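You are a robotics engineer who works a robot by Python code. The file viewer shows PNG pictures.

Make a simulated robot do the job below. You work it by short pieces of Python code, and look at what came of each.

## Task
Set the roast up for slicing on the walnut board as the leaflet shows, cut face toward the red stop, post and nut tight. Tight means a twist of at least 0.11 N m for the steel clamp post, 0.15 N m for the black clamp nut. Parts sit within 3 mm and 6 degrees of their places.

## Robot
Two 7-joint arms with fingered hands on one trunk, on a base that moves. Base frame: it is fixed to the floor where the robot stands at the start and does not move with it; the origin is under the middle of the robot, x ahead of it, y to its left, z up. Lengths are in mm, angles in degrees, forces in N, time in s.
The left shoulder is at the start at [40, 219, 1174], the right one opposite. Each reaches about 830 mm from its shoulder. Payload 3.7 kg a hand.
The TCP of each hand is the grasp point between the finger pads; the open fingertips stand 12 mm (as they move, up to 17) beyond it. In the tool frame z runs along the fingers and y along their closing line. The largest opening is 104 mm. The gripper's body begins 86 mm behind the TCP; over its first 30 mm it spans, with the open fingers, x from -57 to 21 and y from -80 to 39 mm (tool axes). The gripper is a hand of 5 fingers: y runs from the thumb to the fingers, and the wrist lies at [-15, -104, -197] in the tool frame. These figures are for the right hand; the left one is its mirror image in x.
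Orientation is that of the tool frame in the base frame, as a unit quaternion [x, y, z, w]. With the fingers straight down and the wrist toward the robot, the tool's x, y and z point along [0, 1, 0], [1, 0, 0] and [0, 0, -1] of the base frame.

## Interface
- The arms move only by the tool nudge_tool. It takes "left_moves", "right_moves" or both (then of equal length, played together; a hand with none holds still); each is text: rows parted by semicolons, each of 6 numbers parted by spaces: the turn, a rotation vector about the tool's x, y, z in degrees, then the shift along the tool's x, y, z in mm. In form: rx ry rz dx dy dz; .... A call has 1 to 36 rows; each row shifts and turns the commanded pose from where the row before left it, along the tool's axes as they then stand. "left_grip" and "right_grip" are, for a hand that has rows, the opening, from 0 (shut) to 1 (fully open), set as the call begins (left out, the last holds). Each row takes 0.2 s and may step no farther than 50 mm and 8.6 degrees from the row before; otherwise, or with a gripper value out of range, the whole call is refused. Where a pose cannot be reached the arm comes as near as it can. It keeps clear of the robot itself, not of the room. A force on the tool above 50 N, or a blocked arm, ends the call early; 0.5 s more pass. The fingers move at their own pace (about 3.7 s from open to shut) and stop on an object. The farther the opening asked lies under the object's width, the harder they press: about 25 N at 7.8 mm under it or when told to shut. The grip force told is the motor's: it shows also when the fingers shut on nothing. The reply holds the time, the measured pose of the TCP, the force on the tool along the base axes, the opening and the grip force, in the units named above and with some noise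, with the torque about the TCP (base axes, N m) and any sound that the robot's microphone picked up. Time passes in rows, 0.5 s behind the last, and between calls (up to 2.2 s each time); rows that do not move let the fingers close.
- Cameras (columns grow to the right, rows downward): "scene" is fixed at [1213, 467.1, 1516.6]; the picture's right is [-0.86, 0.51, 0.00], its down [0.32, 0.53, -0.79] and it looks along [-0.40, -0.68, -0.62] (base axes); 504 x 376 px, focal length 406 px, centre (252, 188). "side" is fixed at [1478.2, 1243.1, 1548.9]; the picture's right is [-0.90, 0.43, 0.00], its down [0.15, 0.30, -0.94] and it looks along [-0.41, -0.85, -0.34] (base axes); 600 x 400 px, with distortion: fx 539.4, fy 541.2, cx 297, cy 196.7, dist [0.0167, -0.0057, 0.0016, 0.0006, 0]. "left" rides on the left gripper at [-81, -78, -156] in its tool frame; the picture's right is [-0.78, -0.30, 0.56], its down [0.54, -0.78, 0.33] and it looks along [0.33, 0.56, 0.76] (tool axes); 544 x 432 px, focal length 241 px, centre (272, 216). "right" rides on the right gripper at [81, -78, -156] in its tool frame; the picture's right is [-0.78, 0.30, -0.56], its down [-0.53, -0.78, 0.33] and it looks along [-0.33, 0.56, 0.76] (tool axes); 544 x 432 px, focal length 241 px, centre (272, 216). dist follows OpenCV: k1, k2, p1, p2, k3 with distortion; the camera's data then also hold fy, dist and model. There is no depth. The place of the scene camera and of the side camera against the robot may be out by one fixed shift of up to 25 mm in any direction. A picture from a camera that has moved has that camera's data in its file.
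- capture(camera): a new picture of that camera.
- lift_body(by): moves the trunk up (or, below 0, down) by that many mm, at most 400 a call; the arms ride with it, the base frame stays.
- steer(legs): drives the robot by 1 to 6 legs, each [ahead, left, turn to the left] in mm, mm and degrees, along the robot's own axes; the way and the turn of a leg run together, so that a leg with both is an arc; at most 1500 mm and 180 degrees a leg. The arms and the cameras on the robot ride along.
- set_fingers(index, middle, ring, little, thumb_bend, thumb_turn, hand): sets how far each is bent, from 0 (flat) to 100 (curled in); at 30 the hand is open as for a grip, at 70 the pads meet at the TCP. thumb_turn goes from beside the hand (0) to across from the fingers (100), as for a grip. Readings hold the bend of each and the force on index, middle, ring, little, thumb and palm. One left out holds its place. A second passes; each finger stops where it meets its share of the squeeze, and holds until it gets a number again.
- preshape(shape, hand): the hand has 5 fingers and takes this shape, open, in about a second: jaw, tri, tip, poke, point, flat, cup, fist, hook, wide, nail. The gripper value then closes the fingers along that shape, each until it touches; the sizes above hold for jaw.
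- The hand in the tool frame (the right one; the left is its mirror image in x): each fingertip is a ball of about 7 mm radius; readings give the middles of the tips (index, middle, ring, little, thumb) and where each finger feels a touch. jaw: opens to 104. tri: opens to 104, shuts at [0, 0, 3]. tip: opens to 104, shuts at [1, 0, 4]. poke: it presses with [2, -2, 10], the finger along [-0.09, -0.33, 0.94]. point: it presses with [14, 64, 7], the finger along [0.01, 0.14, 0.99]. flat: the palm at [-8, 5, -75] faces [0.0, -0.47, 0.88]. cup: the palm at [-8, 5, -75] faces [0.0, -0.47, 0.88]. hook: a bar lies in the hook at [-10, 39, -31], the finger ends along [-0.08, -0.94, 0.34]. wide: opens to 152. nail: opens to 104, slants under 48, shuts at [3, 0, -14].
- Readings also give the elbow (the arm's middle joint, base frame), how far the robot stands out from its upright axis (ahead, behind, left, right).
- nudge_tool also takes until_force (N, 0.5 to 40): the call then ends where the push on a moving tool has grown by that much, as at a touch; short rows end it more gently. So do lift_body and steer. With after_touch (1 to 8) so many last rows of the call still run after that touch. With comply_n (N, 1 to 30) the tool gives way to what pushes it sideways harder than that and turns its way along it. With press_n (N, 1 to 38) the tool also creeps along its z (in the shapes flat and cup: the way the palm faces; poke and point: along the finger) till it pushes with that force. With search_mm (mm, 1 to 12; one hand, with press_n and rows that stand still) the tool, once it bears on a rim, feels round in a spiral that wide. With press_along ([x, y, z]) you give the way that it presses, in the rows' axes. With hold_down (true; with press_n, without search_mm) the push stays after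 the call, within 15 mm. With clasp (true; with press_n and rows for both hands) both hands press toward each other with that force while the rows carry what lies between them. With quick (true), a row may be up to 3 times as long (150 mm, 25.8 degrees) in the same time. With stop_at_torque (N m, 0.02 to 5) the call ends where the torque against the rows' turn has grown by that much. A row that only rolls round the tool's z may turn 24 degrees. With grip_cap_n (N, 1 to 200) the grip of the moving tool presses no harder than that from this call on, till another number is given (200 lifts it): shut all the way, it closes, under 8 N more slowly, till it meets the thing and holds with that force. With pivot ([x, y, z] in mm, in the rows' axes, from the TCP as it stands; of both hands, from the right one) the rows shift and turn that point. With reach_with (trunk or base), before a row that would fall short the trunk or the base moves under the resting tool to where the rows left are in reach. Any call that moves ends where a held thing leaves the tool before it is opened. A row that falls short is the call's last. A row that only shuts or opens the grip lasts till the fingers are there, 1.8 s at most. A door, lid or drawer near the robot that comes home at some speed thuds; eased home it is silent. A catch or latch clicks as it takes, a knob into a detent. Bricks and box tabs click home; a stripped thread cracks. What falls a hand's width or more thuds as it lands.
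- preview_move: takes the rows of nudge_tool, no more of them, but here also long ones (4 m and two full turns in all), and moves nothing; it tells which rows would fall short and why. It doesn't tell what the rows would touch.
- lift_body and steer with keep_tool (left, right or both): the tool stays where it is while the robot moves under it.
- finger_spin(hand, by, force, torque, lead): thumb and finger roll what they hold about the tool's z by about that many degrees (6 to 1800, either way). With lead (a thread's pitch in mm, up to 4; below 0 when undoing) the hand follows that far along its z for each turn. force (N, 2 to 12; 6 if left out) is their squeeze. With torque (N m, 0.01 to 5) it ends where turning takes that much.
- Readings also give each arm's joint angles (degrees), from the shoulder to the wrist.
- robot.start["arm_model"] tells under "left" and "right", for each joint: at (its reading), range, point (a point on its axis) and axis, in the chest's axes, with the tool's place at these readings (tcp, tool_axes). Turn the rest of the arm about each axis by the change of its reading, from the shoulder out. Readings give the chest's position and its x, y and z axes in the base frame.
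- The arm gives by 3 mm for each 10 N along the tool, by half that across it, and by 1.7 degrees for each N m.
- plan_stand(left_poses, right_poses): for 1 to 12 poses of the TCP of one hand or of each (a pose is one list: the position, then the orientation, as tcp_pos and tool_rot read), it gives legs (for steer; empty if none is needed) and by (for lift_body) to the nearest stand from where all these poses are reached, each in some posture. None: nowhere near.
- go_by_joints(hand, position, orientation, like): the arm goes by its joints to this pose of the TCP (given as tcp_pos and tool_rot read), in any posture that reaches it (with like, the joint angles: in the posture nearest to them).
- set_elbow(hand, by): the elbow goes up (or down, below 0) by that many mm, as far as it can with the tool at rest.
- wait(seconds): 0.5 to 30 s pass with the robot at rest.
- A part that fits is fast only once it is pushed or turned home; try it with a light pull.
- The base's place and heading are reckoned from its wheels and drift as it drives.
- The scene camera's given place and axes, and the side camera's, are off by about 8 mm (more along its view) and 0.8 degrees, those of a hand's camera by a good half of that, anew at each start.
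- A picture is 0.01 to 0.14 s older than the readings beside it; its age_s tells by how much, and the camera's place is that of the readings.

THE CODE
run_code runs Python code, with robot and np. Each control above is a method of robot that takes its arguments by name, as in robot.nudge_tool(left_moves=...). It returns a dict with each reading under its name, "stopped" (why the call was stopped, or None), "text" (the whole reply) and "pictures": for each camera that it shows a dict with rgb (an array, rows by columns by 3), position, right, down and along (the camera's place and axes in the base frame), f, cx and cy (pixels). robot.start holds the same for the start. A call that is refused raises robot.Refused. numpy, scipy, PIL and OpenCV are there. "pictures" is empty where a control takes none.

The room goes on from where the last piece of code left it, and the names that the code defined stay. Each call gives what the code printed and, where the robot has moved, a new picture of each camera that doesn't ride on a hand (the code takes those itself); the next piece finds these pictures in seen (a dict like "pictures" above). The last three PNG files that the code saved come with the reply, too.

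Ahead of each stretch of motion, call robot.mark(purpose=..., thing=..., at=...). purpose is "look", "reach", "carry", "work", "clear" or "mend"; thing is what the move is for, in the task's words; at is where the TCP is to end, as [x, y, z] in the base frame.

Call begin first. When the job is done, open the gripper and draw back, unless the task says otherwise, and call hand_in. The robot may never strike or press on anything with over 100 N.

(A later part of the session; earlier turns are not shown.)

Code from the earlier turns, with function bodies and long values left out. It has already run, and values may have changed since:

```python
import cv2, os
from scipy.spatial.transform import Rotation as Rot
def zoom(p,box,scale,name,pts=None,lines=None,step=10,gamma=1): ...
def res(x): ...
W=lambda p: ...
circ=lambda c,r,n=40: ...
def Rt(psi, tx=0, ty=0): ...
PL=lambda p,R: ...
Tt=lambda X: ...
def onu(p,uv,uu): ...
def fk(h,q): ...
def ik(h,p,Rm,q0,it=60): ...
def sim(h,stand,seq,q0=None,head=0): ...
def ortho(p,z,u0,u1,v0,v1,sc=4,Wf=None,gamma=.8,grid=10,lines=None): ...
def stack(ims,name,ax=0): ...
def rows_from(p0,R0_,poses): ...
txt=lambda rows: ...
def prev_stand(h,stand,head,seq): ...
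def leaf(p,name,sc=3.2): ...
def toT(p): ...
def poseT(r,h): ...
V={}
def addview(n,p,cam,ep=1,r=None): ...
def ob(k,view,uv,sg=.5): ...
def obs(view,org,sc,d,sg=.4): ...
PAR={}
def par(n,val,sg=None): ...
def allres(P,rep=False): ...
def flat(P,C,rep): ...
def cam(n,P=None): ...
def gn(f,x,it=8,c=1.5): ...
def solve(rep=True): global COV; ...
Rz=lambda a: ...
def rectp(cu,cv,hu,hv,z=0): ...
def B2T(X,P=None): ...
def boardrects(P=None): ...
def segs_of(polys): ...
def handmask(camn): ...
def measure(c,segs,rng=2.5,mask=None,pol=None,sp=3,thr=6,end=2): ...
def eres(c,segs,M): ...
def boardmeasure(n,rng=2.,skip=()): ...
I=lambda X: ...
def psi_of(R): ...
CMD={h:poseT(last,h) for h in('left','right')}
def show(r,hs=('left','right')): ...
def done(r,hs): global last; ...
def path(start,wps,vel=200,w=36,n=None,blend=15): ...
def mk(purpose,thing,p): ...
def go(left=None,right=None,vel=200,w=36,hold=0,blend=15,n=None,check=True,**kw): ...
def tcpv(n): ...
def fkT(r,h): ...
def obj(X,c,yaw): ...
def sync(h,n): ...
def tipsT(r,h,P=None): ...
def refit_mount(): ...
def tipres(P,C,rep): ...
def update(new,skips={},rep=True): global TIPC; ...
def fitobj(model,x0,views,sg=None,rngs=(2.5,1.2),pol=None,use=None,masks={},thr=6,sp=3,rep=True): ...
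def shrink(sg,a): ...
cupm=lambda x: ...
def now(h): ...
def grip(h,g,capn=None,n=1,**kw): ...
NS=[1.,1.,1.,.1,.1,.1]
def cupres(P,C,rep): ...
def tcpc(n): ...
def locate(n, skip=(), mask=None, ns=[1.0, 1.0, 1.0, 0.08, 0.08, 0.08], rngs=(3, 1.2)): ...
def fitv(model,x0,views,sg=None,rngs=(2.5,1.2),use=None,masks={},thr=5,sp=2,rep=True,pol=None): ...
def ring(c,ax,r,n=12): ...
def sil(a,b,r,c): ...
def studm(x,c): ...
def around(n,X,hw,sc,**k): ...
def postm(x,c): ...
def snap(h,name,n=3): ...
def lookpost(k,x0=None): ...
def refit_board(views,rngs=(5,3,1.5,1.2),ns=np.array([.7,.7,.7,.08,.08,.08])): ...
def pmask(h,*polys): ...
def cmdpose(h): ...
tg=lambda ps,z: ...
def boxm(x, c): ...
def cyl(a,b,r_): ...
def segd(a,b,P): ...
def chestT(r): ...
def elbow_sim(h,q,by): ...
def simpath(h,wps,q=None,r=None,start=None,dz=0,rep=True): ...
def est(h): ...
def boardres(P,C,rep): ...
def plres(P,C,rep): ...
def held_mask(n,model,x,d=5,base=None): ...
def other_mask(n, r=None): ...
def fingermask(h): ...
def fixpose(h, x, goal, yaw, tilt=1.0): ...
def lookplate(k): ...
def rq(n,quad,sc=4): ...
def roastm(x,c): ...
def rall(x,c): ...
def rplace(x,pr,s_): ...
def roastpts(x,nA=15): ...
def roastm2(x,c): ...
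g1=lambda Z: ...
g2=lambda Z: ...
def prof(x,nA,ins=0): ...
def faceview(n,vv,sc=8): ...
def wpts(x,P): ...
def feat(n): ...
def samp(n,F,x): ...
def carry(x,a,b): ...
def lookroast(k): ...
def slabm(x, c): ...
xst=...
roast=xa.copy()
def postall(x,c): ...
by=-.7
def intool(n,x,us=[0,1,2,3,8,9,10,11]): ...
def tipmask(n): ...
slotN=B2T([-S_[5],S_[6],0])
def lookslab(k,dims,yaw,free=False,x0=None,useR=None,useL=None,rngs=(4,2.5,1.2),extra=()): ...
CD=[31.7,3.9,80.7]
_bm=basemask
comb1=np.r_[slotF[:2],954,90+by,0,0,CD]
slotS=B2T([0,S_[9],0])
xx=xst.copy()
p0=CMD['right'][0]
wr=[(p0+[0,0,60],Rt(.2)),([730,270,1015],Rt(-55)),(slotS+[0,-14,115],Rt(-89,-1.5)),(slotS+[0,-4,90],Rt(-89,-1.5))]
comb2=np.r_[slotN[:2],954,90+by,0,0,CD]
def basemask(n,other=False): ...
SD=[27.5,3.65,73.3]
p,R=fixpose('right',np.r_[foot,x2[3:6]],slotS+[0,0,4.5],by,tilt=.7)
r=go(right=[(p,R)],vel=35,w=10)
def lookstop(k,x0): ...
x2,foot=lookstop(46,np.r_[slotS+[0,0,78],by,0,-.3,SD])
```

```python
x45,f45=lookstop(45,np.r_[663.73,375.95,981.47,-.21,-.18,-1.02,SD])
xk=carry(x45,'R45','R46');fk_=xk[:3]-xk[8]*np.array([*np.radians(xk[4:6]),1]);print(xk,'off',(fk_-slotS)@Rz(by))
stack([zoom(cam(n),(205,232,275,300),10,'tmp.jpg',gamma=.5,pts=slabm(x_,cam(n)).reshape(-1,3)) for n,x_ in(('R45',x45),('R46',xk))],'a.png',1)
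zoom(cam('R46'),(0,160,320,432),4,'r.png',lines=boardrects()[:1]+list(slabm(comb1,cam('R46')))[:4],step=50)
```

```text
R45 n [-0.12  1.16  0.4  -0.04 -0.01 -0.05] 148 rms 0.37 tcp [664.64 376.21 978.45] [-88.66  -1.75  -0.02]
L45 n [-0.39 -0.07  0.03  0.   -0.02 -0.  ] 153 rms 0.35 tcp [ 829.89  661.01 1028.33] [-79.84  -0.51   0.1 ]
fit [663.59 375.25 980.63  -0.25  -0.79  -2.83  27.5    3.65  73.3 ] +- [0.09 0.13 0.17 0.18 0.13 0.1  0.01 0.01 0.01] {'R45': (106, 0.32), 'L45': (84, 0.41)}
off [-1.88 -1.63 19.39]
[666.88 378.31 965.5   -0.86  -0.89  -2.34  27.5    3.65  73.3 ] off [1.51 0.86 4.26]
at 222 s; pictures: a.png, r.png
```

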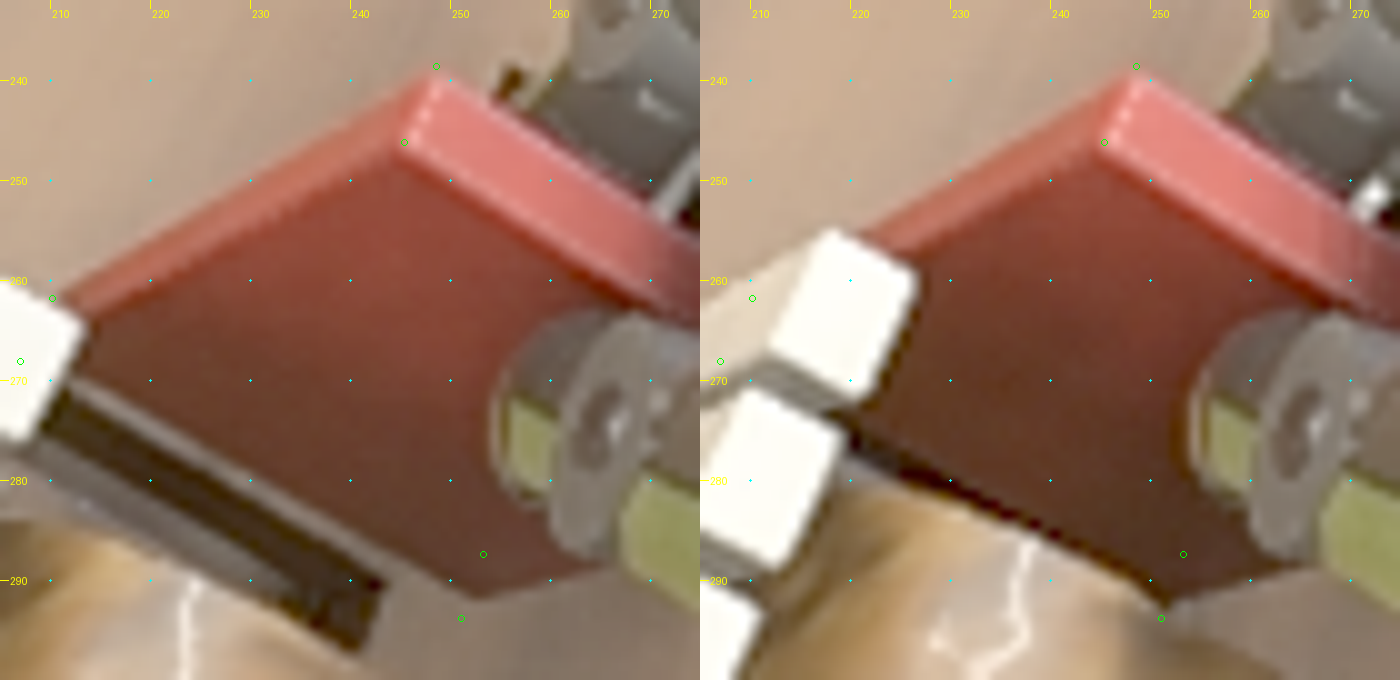

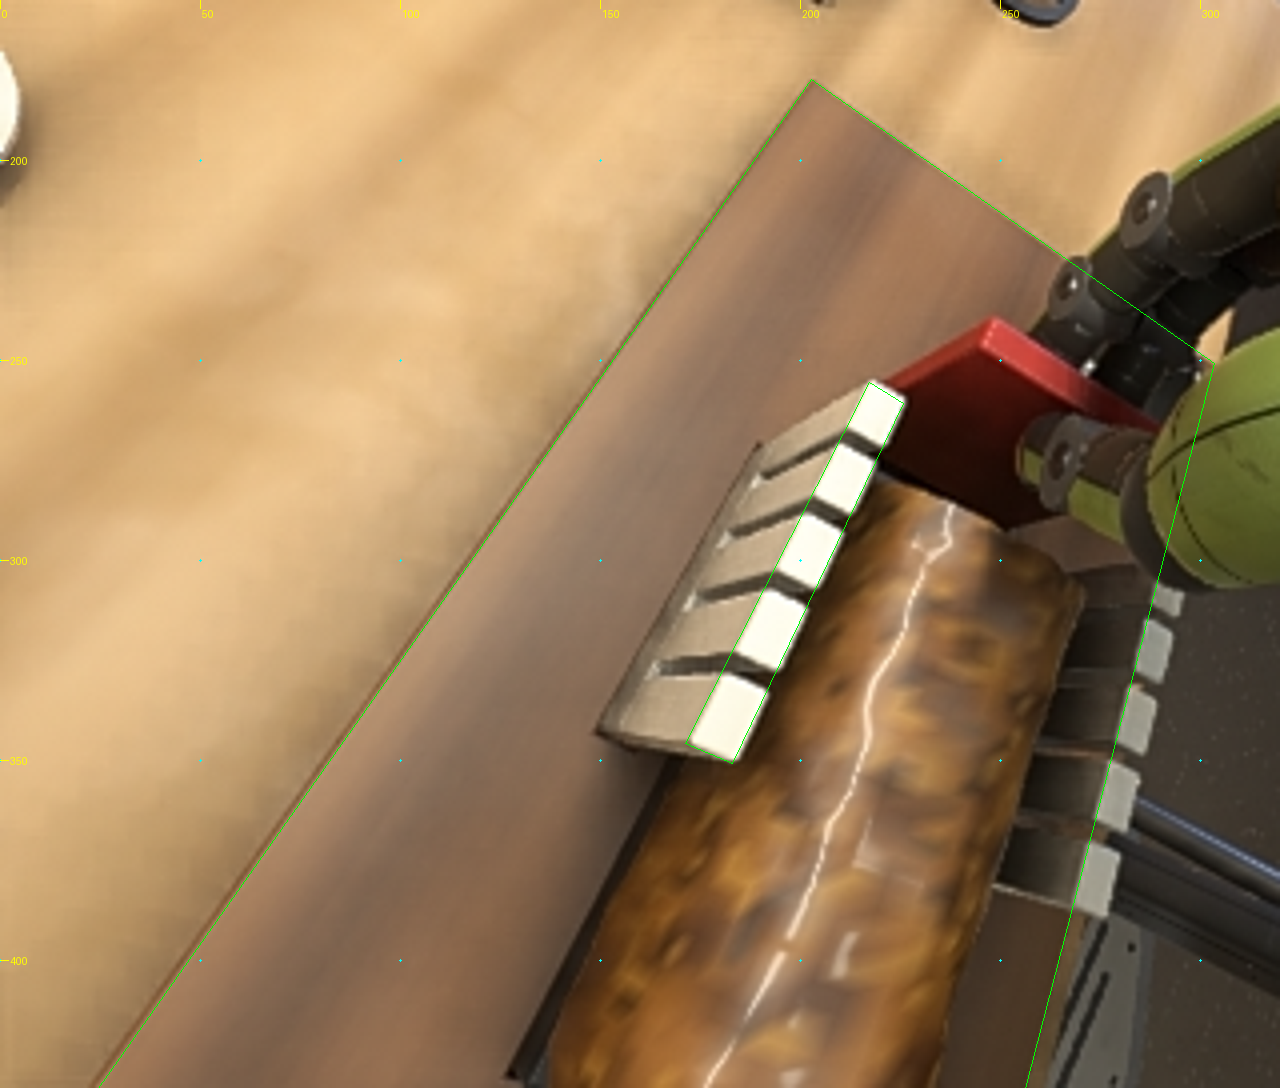

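```python
x45=fitv(slabm,np.r_[663.76,375.62,981.27,-.21,-.18,-1.02,SD],['R45','L45'],sg=[3,3,1,3,4,4,.01,.01,.5],use={'L45':[0,1,2,3,8,9,10,11]},rngs=(.8,.6),masks={'R45':held_mask('R45',slabm,comb1,1,base=tipmask('R45')),'L45':held_mask('L45',slabm,comb1,1,base=held_mask('L45',rall,roast,0))})
xk=carry(x45,'R45','R46');fk_=xk[:3]-xk[8]*np.array([*np.radians(xk[4:6]),1]);print(xk,'off',(fk_-slotS)@Rz(by))
stack([zoom(cam(n),(205,232,275,300),10,'tmp.jpg',gamma=.4,pts=np.vstack([slabm(x_,cam(n)).reshape(-1,3),boardrects()[4]])) for n,x_ in(('R45',x45),('R46',xk))],'a.png',1)
```

```text
fit [663.71 375.56 981.26  -0.25   0.04  -0.98  27.5    3.65  73.78] +- [0.09 0.13 0.18 0.16 0.14 0.17 0.01 0.01 0.46] {'R45': (107, 0.18), 'L45': (75, 0.22)}
[667.   378.62 966.13  -0.86  -0.05  -0.51  27.5    3.65  73.78] off [ 0.59 -1.19  4.41]
at 222 s; pictures: a.png
```

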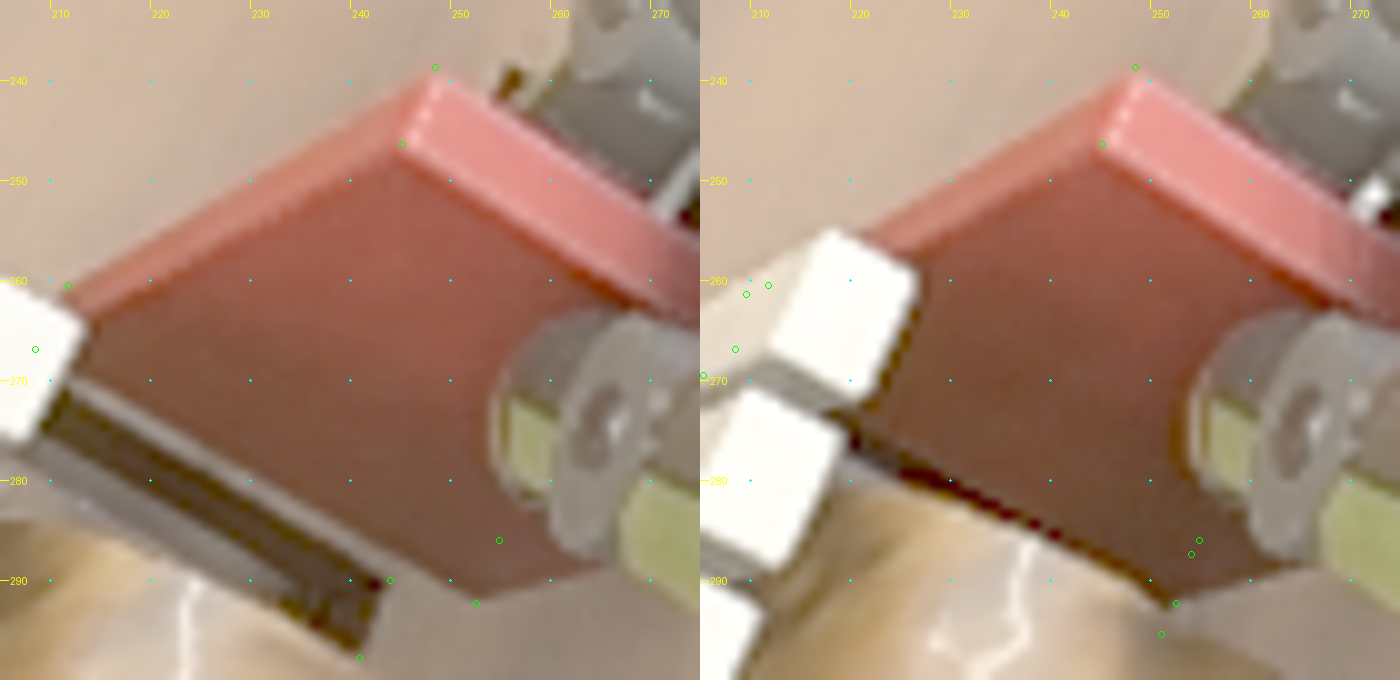

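```python
SD=[27.5,3.65,73.7]
p,R=CMD['right']
r=go(right=[(p+[-.5,1,-.5],R),(p+[-.5,1,-7],R),(p+[-.5,1.5,-21],R)],vel=11,blend=.2,until_force=2.5); print(r['right_fingertips'])
snap('right','R47');snap('left','L47');par('n_R47',np.zeros(6),NS)
x2,foot=lookstop(47,carry(x45,'R45','R47'))
```

```text
t 225.2 stopped stopped in row 12 (right hand): the force on the tool changed by as much as was asked; the commanded pose now lies on the row's line, as far along as the tool got chest z 1227.8 {'right_touch': [[10.2, 4.1, 4.2], [-8.5, 4.0, 4.0], None, None, [0.1, -4.3, 2.9]], "right joints allow a turn about the tool's z of": [210.0, -140.0], 'stopped in row 12 (right hand)': "the force on the tool changed by as much as was asked; the commanded pose now lies on the row's line, as far along as the tool got"}
right [666.62 380.97 944.5 ] [-89.15  -2.11   0.01] cmd [668.68 382.04 941.52] [-89.49  -2.21  -0.14] 
   F [-0.99  0.26  0.3 ] T [-0.01  0.02  0.  ] w 2.4 g 12.5 [6.3, 5.9, 0.1, 0.0, 12.3, 0.0] 
   q [97.9, -1.2, -115.1, 94.6, -91.5, 102.6, -11.4] elb [ 575.  239. 1267.]
[[9.5, 9.4, 3.4], [-9.5, 8.8, 3.4], [-24.7, -4.0, -65.3], [-37.3, -6.0, -70.1], [0.0, -8.9, 2.8]]
R47 n [ 1.08  0.04 -0.21 -0.    0.02 -0.02] 142 rms 0.37 tcp [667.4  381.88 944.38] [-89.22  -2.23  -0.03]
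L47 n [-0.53  0.43  0.58  0.03 -0.04  0.03] 147 rms 0.36 tcp [ 830.09  661.23 1028.24] [-79.81  -0.49   0.06]
fit [666.68 381.71 947.48   0.13  -0.07   0.92  27.5    3.65  73.78] +- [0.1  0.15 0.19 0.33 0.42 0.57 0.01 0.01 0.01] {'R47': (57, 0.3), 'L47': (53, 0.37)}
off [  0.27   0.06 -14.24]
at 225 s; pictures: scene, side, a.png
```

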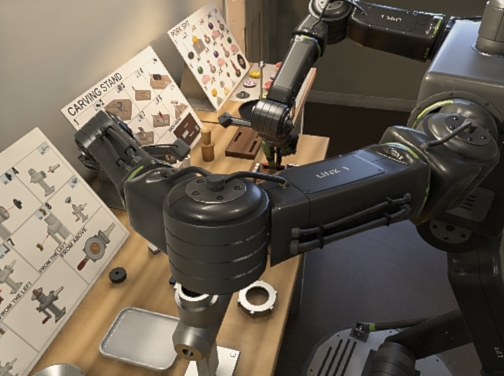

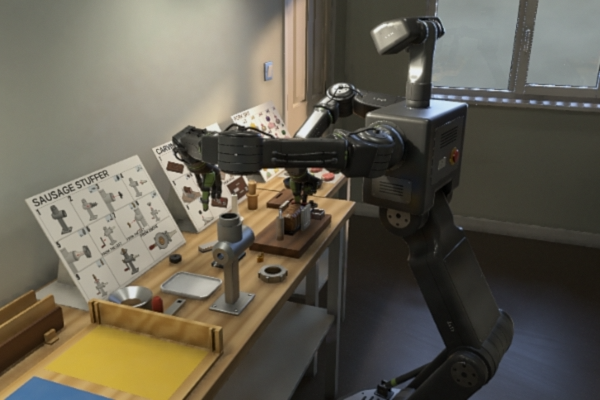

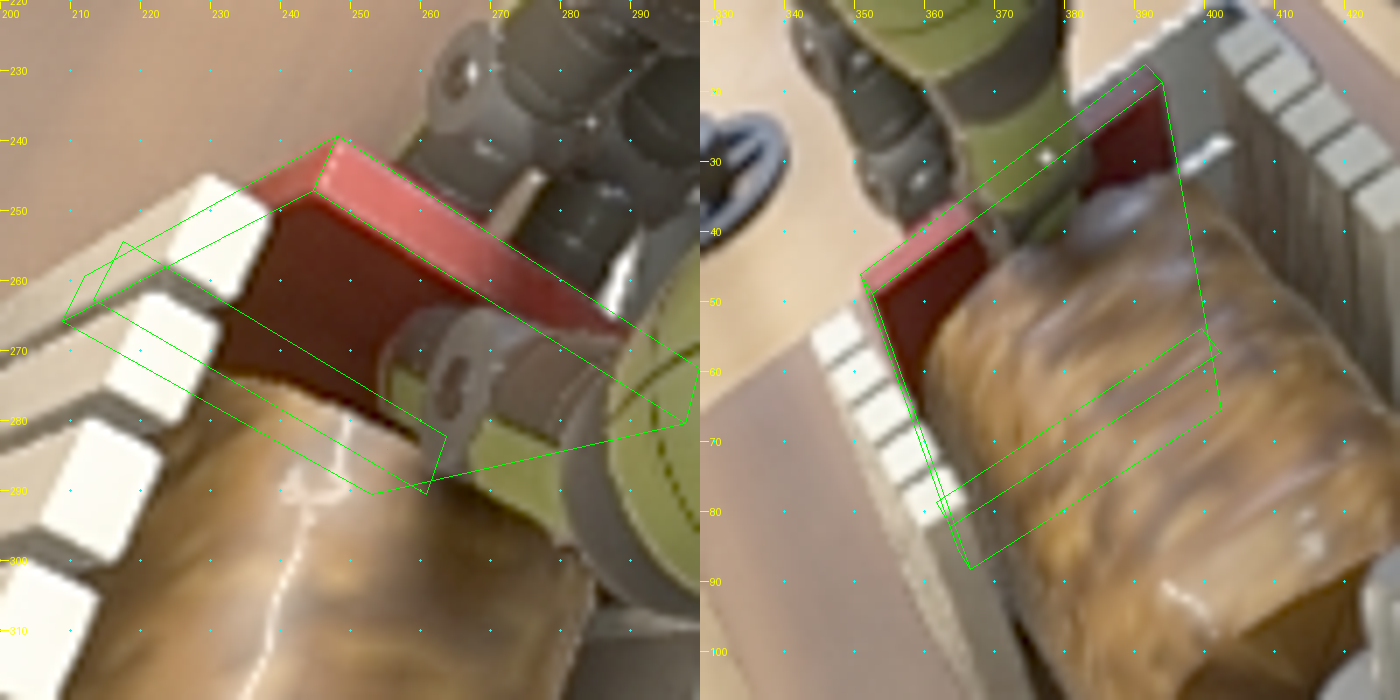

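```python
mk('clear','red stop',slotS+[0,0,110])
CMD['right']=(np.array([667,381.3,944.4]),Rt(-89.2,-2.2,0))
p,R=CMD['right']
r=go(right=[(p+[0,-1.3,0],R)],right_grip=.14,hold=3); print(r['right_fingertips'])
x2,foot=lookstop(48,np.r_[slotS[:2],946.8,by,0,0,SD])
```

```text
t 226.4 stopped None chest z 1228.1 {'left_mean force': [0.01, 0.19, 0.21], 'right_mean force': [-1.6, -1.32, 0.93], 'right_touch': [None, None, None, None, [0.5, -28.2, -10.0]], "right joints allow a turn about the tool's z of": [210.0, -140.0]}
right [665.96 378.27 945.7 ] [-89.15  -2.17   0.16] cmd [667.  380.  944.4] [-89.2  -2.2   0. ] 
   F [ 0.21 -3.82  1.2 ] T [ 0.05 -0.01  0.01] w 16.4 g 0.1 [0.1, 0.0, 0.0, 0.0, 4.0, 0.0] 
   q [98.0, -0.8, -115.2, 95.0, -91.6, 102.6, -11.4] elb [ 575.  234. 1264.]
[[8.2, 14.2, 3.8], [-9.1, 14.6, 3.9], [-25.1, -6.9, -59.4], [-36.5, -6.5, -65.6], [0.6, -13.9, 1.9]]
R48 n [ 0.55  1.45 -0.46 -0.03  0.   -0.05] 137 rms 0.37 tcp [667.44 377.69 944.62] [-89.27  -2.06   0.03]
L48 n [-0.49  0.36  0.57  0.03 -0.04  0.03] 148 rms 0.36 tcp [ 829.98  660.57 1028.46] [-79.83  -0.47   0.08]
fit [666.84 380.14 946.96  -2.05   1.97   2.43  27.5    3.65  73.7 ] +- [0.1  0.14 0.18 0.32 0.41 0.83 0.01 0.01 0.01] {'R48': (57, 0.28), 'L48': (58, 0.49)}
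off [ -2.14  -3.49 -14.68]
at 226 s; pictures: scene, side, a.png
```

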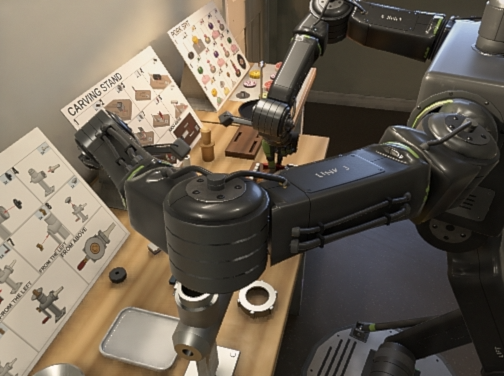

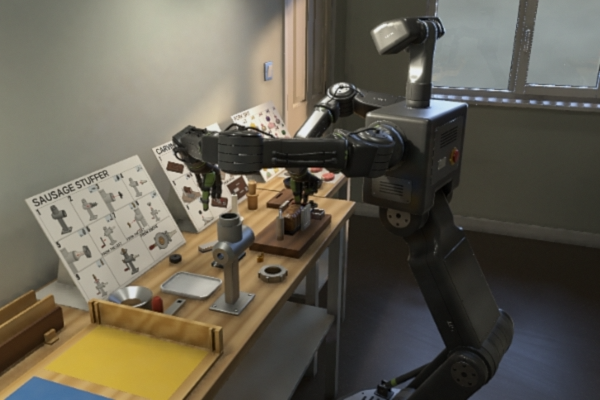

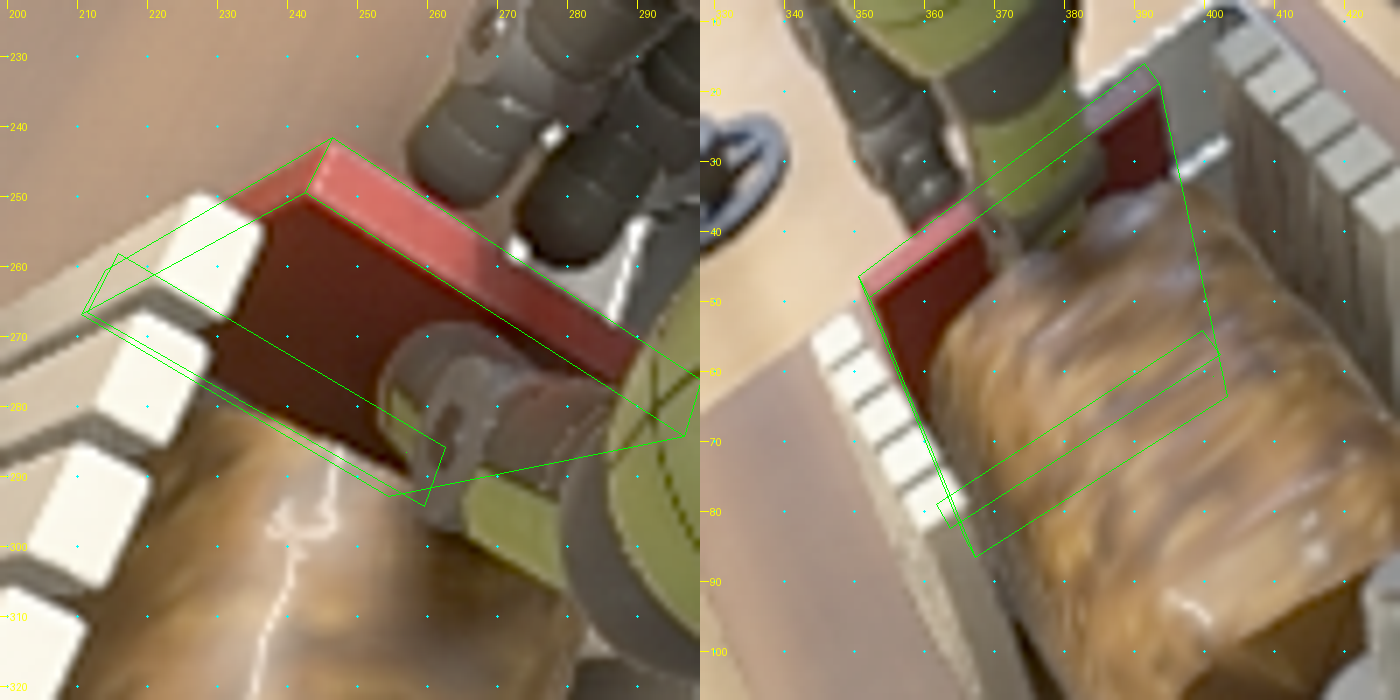

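```python
import inspect
r=go(right=[([667,380,1005],Rt(-89.2,-2.2,0))],vel=60)
done(r,['right'])
snap('right','R49')
from PIL import Image
print(type(V) if 'V' in globals() else None)
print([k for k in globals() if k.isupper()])
```

```text
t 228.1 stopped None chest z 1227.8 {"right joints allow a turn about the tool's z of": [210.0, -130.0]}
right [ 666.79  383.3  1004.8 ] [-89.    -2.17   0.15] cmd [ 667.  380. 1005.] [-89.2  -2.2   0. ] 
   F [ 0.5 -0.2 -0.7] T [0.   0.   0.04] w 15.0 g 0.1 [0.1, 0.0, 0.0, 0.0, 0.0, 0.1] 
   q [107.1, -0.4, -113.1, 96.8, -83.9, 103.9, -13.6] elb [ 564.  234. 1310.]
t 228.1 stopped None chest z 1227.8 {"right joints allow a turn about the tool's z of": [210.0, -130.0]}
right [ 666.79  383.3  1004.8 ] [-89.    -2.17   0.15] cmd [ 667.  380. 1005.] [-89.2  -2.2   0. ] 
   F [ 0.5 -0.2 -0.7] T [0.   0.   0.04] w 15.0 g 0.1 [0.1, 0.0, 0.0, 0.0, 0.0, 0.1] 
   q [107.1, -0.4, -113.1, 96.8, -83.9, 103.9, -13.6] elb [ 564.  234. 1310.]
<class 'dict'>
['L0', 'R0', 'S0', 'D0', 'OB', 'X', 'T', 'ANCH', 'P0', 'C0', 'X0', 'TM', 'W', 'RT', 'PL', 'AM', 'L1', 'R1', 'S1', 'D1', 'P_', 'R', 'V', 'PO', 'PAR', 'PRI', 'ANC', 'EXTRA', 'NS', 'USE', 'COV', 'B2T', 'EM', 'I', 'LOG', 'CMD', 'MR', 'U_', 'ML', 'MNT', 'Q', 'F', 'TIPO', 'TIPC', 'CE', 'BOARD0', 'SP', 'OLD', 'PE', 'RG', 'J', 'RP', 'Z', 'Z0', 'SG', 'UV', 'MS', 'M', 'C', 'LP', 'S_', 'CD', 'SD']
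at 228 s; pictures: scene, side
```

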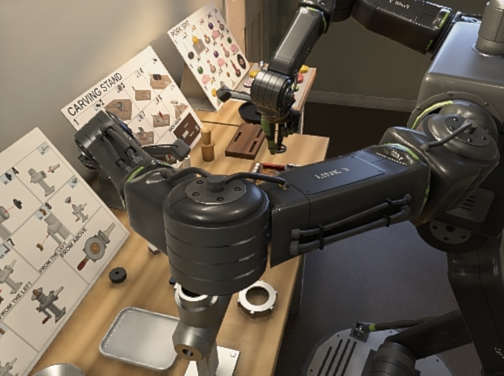

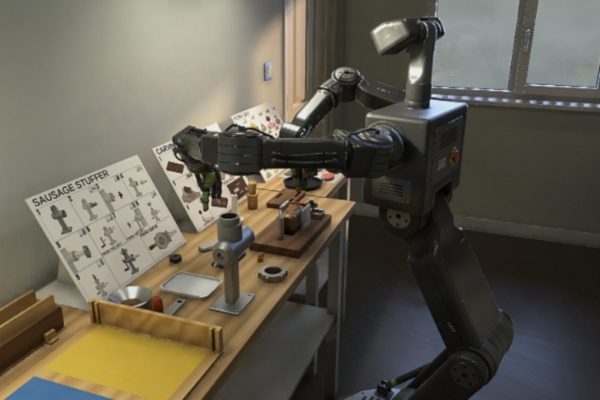

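```python
snap('left','L49')
print(V['R49'].keys())
a=Image.fromarray(V['R49']['rgb']).resize((1088,864),Image.LANCZOS); a.save('a.png')
b=Image.fromarray(V['L49']['rgb']).resize((1088,864),Image.LANCZOS); b.save('b.png')
```

```text
dict_keys(['p', 'cam', 'ep', 'r'])
Traceback (most recent call last):
  File "code95", line 3, in <module>
    a=Image.fromarray(V['R49']['rgb']).resize((1088,864),Image.LANCZOS); a.save('a.png')
                      ~~~~~~~~^^^^^^^
KeyError: 'rgb'
at 228 s; pictures: none, as the robot has not moved
```

```python
def show(n,f,s=2,g=0.8):
    im=cam(n)['rgb'].astype(float)/255
    Image.fromarray((im**g*255).clip(0,255).astype(np.uint8)).resize((im.shape[1]*s,im.shape[0]*s),Image.LANCZOS).save(f)
show('R49','a.png');show('L49','b.png')
```

```text
at 228 s; pictures: a.png, b.png
```

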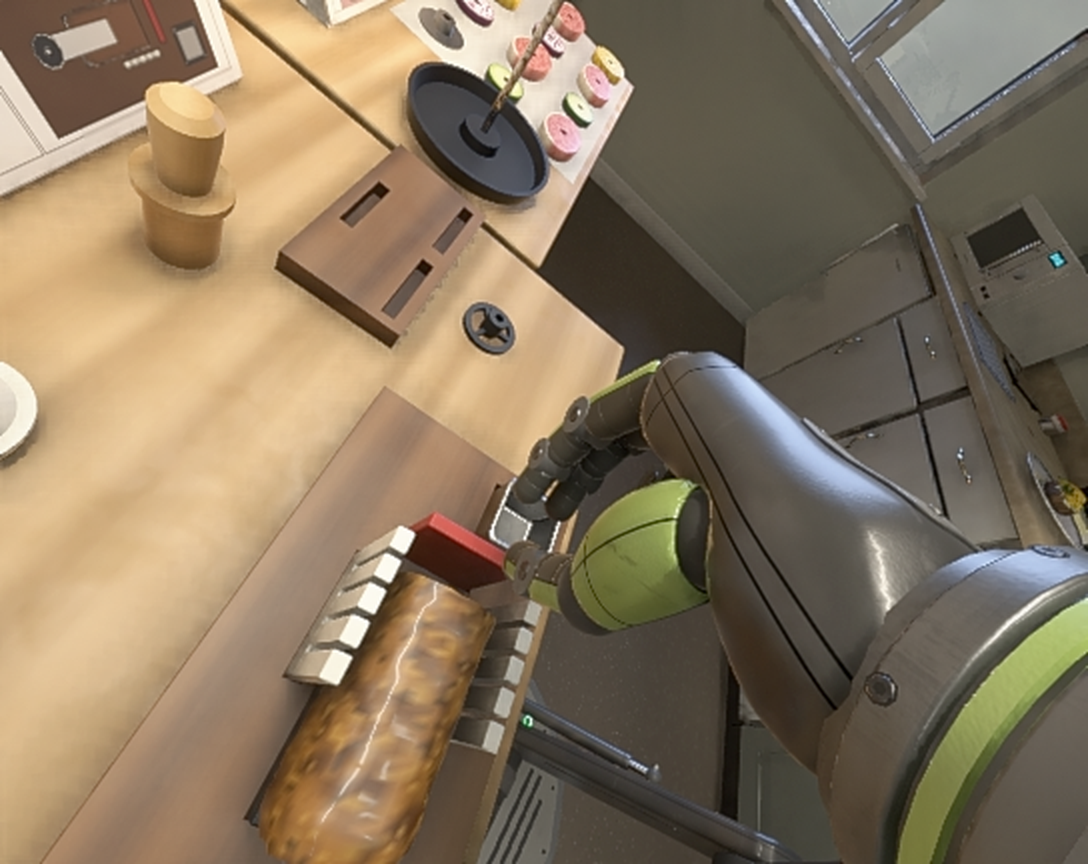

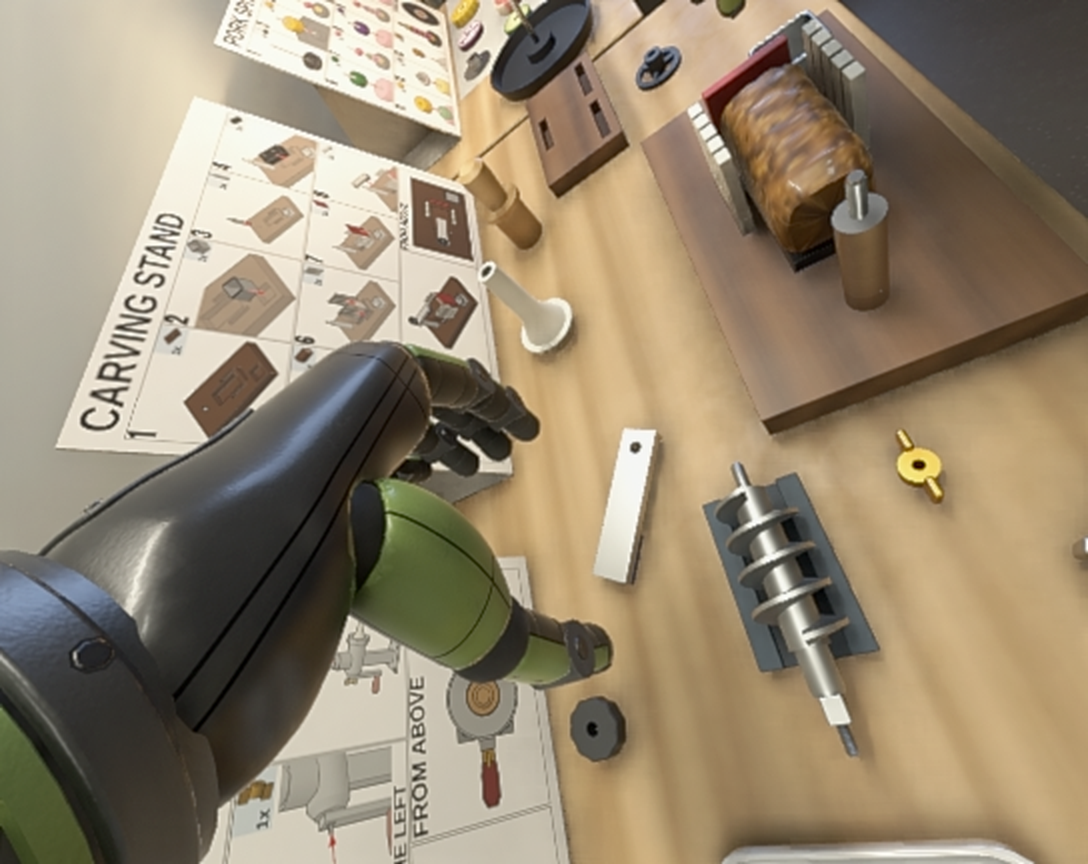

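```python
try:
    print(locate('L49',skip=(1,5),mask=basemask('L49')))
except Exception as e: print('err',e)
ims=[]
for n in ['L49','L2','L17','L18','L28','R3','R8','R14']:
    try:
        ims.append(around(n,[856,608,870],60,4,gamma=0.8))
    except Exception as e: print(n,e)
print(type(ims[0]))
stack(ims[:2],'a.png',1);stack(ims[2:5],'b.png',1);stack(ims[5:],'c.png',1)
```

```text
L49 n [-0.77  0.69  0.17  0.03 -0.06 -0.02] 167 rms 0.39 tcp [ 830.06  661.72 1028.71] [-79.77  -0.52   0.04]
None
<class 'PIL.Image.Image'>
at 228 s; pictures: a.png, b.png, c.png
```

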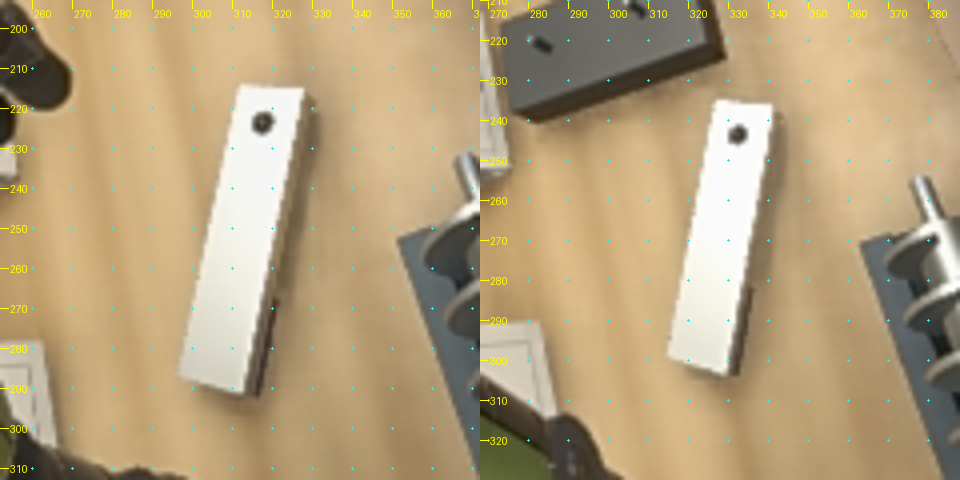

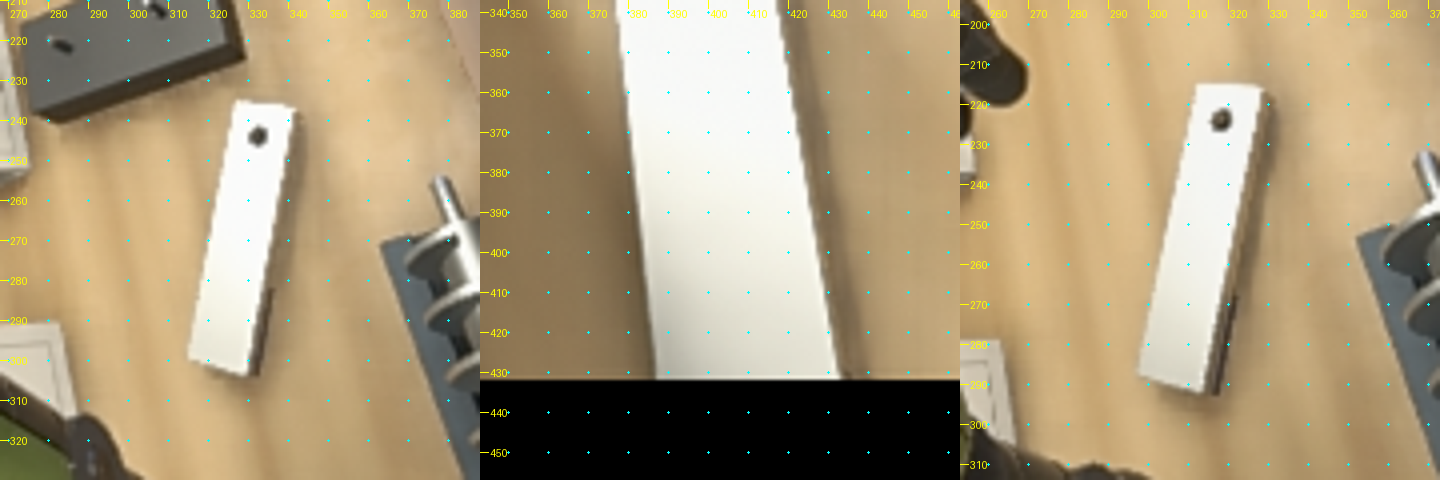

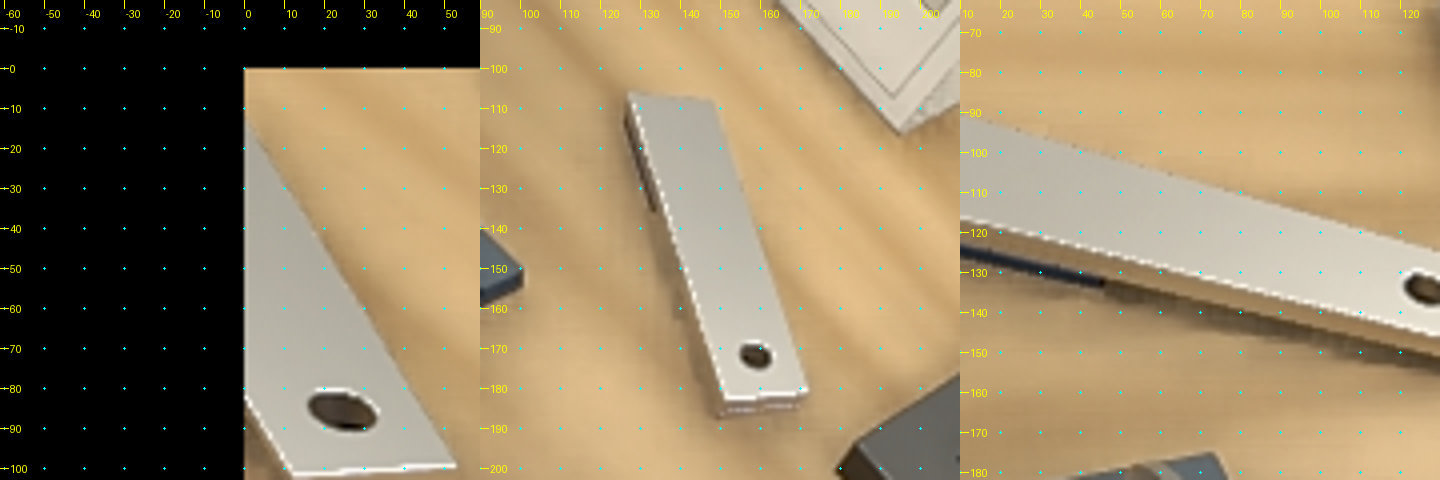

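```python
c=cam('L49')
x=np.array([856,608,872,60,0,0,53,13,8.])
o=boxm(x,c)
print(type(o),len(o));print(o)
print(ring(np.array([0,0,0.]),np.array([0,0,1.]),4,4))
import dis
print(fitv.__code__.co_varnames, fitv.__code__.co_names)
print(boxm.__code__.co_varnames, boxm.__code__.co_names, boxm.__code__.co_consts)
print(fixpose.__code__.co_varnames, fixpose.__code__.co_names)
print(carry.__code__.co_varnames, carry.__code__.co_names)
print(PAR['p_barhole'],PAR['p_b1'],PAR['p_b2'],PAR['p_nut'])
```

```text
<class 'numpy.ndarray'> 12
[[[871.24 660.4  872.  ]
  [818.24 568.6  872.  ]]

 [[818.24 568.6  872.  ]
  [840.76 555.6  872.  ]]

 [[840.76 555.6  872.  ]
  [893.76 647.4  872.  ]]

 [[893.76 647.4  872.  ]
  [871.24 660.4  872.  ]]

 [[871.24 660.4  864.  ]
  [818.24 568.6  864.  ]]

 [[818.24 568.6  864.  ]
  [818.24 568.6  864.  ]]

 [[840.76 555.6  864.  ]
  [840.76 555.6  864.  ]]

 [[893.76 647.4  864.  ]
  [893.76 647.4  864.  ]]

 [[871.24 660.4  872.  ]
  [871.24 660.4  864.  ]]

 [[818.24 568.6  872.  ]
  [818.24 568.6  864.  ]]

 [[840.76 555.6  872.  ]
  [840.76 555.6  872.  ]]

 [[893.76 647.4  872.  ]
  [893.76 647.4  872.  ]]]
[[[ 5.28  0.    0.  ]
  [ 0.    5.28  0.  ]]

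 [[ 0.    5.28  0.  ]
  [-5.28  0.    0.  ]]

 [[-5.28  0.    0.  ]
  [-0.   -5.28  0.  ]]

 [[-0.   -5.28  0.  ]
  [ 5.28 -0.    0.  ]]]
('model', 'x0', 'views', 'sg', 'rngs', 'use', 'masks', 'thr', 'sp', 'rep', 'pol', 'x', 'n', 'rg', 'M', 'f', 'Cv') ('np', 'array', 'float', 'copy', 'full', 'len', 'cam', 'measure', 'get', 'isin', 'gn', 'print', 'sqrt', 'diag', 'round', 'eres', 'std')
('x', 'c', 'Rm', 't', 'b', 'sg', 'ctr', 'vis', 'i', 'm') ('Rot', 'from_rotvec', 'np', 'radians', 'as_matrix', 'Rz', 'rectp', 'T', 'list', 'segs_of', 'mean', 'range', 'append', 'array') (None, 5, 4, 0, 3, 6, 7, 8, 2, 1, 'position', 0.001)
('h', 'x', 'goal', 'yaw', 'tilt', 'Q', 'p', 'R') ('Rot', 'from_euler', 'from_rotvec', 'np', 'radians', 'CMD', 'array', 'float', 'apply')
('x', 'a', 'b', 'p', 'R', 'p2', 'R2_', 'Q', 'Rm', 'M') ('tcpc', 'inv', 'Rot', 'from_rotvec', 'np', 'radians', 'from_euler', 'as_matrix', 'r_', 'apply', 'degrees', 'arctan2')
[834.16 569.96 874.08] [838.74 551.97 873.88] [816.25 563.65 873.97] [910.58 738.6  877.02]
at 228 s; pictures: none, as the robot has not moved
```

```python
def barR(x): return (Rot.from_rotvec(np.radians([x[4],x[5],0]))*Rot.from_euler('z',x[3],degrees=True)).as_matrix()
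def barm(x,c):
    Rm=barR(x); ctr=x[:3]+Rm[:,0]*(x[7]-x[6])/2
    b=boxm(np.r_[ctr,x[3:6],(x[6]+x[7])/2,x[8],x[9]],c)
    return np.concatenate([b,ring(np.array(x[:3]),Rm[:,2],x[10],10)])
def overlay(n,model,x,X,hw,sc,**k):
    return around(n,X,hw,sc,lines=list(model(x,cam(n))),**k)
x0=np.array([834.2,570,872,60,0,0,13,93,13,7,4.3])
vs=['L49','L2','L17','L18','L28','R3','R8','R14']
top=[0,1,2,3]+list(range(12,22))
bar=fitv(barm,x0,vs,sg=[5,5,5,5,4,4,3,8,2,0.01,1],use=top,rngs=(6,3,1.5))
print(bar)
ims=[overlay(n,barm,bar,[850,598,870],60,4,gamma=0.8) for n in vs]
stack(ims[:2],'a.png',1);stack(ims[2:5],'b.png',1);stack(ims[5:],'c.png',1)
```

```text
fit [833.99 569.91 874.38  62.19   0.45  -1.3   13.77  95.22  12.72   1.45   4.58] +- [0.04 0.06 0.12 0.04 0.14 0.12 0.08 0.11 0.02 0.07 0.05] {'L49': (146, 0.42), 'L2': (121, 0.29), 'L17': (121, 0.35), 'L18': (223, 0.28), 'L28': (138, 0.33), 'R3': (118, 0.47), 'R8': (156, 0.47), 'R14': (229, 0.64)}
[833.99 569.91 874.38  62.19   0.45  -1.3   13.77  95.22  12.72   1.45   4.58]
at 228 s; pictures: a.png, b.png, c.png
```

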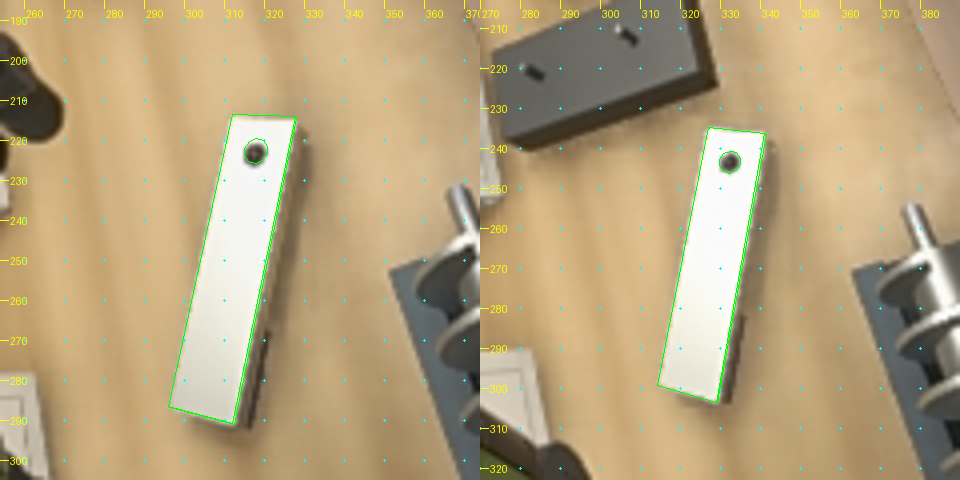

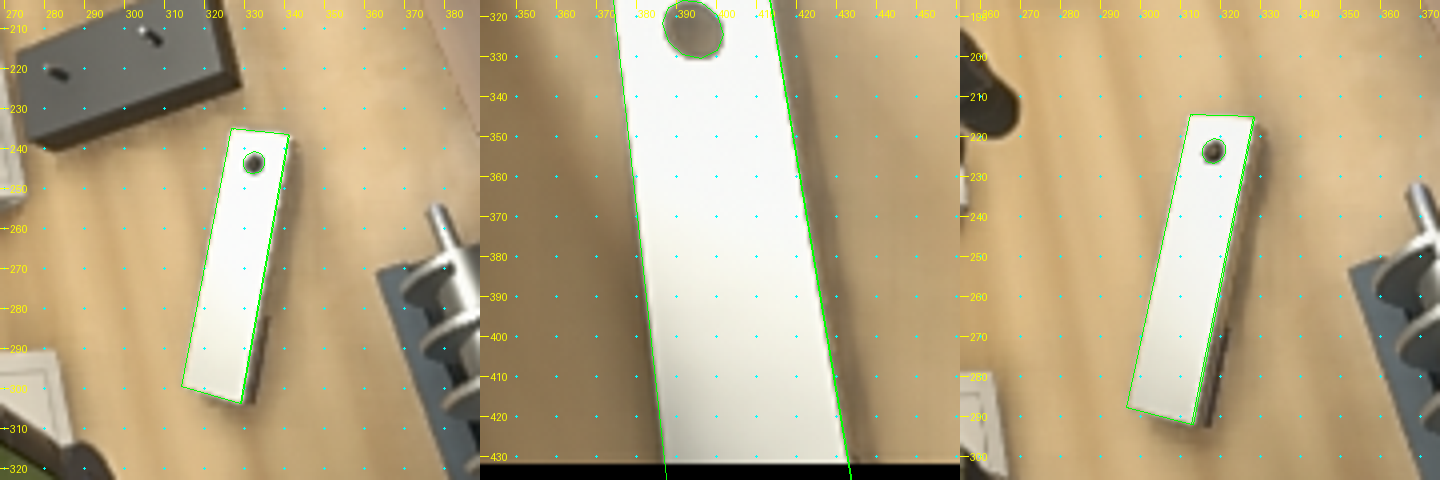

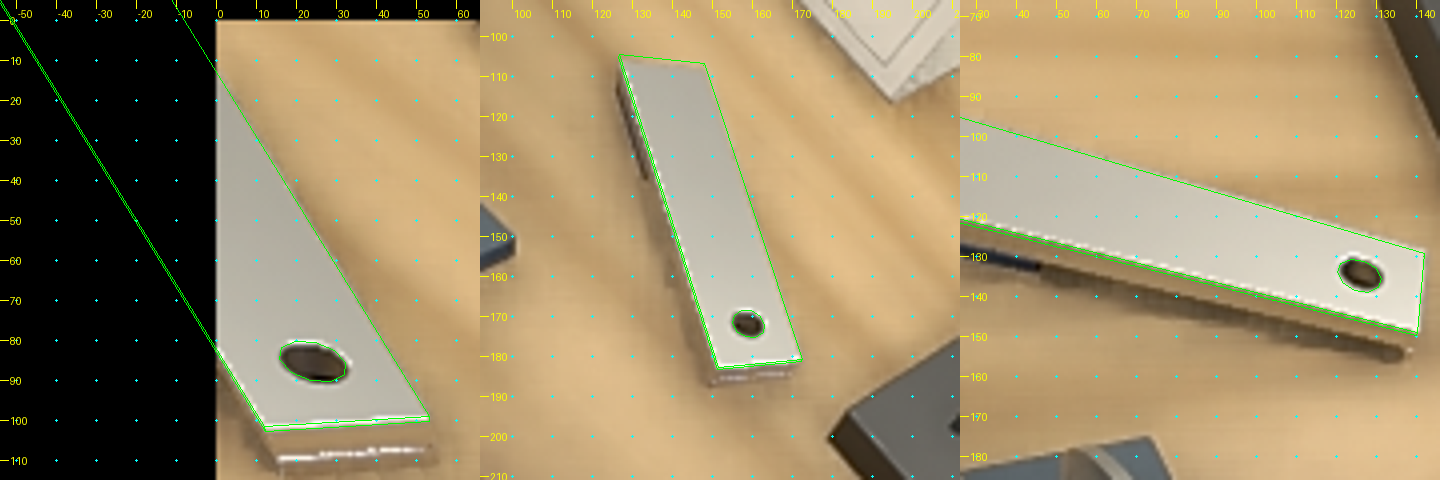

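```python
ims=[around('R3',[832,566,868],30,9,gamma=0.7),around('R8',[832,566,868],30,9,gamma=0.7)]
stack(ims,'a.png',1)
zoom(cam('R14'),(0,80,160,180),9,'b.png',gamma=0.7)
import io,contextlib
s=io.StringIO()
with contextlib.redirect_stdout(s): dis.dis(fitv)
L=[l.split(None) for l in s.getvalue().splitlines()]
print(' '.join((l[-1] if l and l[-1].startswith('(') else (l[-2] if len(l)>1 else '')) for l in L)[:5000])
```

```text
(model) (x0) (views) (sg) (C) (Ms)  RESUME  (np) + (x0) (float) CALL (x, + CALL (x0) (sg) (to (np) + + (x) CALL (50.0) CALL (to (np) + (sg) (float) CALL (sg) (views)  (n) SWAP BUILD_MAP SWAP  (to (n, + (n) CALL MAP_ADD (to L5:  SWAP (n) (C)  (rngs)  (to (rg)  BUILD_MAP (Ms)  (views)  (to (n)  + (C) (n)  (model)  (x) (C) (n)  CALL (rg, + (n) CALL (pol, (thr) (0.3) 'thr', CALL_KW (M)  (use)  (to (n, CONTAINS_OP (to (M) (np) + (M) (None) (None) BUILD_SLICE (0) BUILD_TUPLE  (use,  CALL  (M)  (M) (Ms) (n)  (to  L10:   (C) (Ms) (model) (sg) (views) (x0) BUILD_TUPLE line  (closure) (f)  + (f, CALL UNPACK_SEQUENCE (x) (Cv) (to  L11:   (rep)  (to + ('fit') (x) ('+-') (np) + (np) + (Cv) CALL CALL (views)  (n) SWAP BUILD_MAP SWAP  (to (n, + (Ms) (n)  CALL + + + (C) (n)  (model)  (x) (C) (n)  CALL (Ms) (n)  CALL + CALL CALL (2) CALL BUILD_TUPLE MAP_ADD (to L14:  SWAP (n) CALL   (x)   SWAP   SWAP (n) RERAISE  SWAP   SWAP (n) RERAISE  L17 L18  line COPY_FREE_VARS  RESUME (np) + (views)  (n) SWAP BUILD_LIST SWAP  (to (n) + (C) (n)  (model)  (y) (C) (n)  CALL (Ms) (n)  CALL (0.4) (/) LIST_APPEND (to L3:  SWAP (n) (y) (x0) (-) (sg) (/) BUILD_LIST (+) CALL   SWAP   SWAP (n) RERAISE  L5
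at 228 s; pictures: a.png, b.png
```

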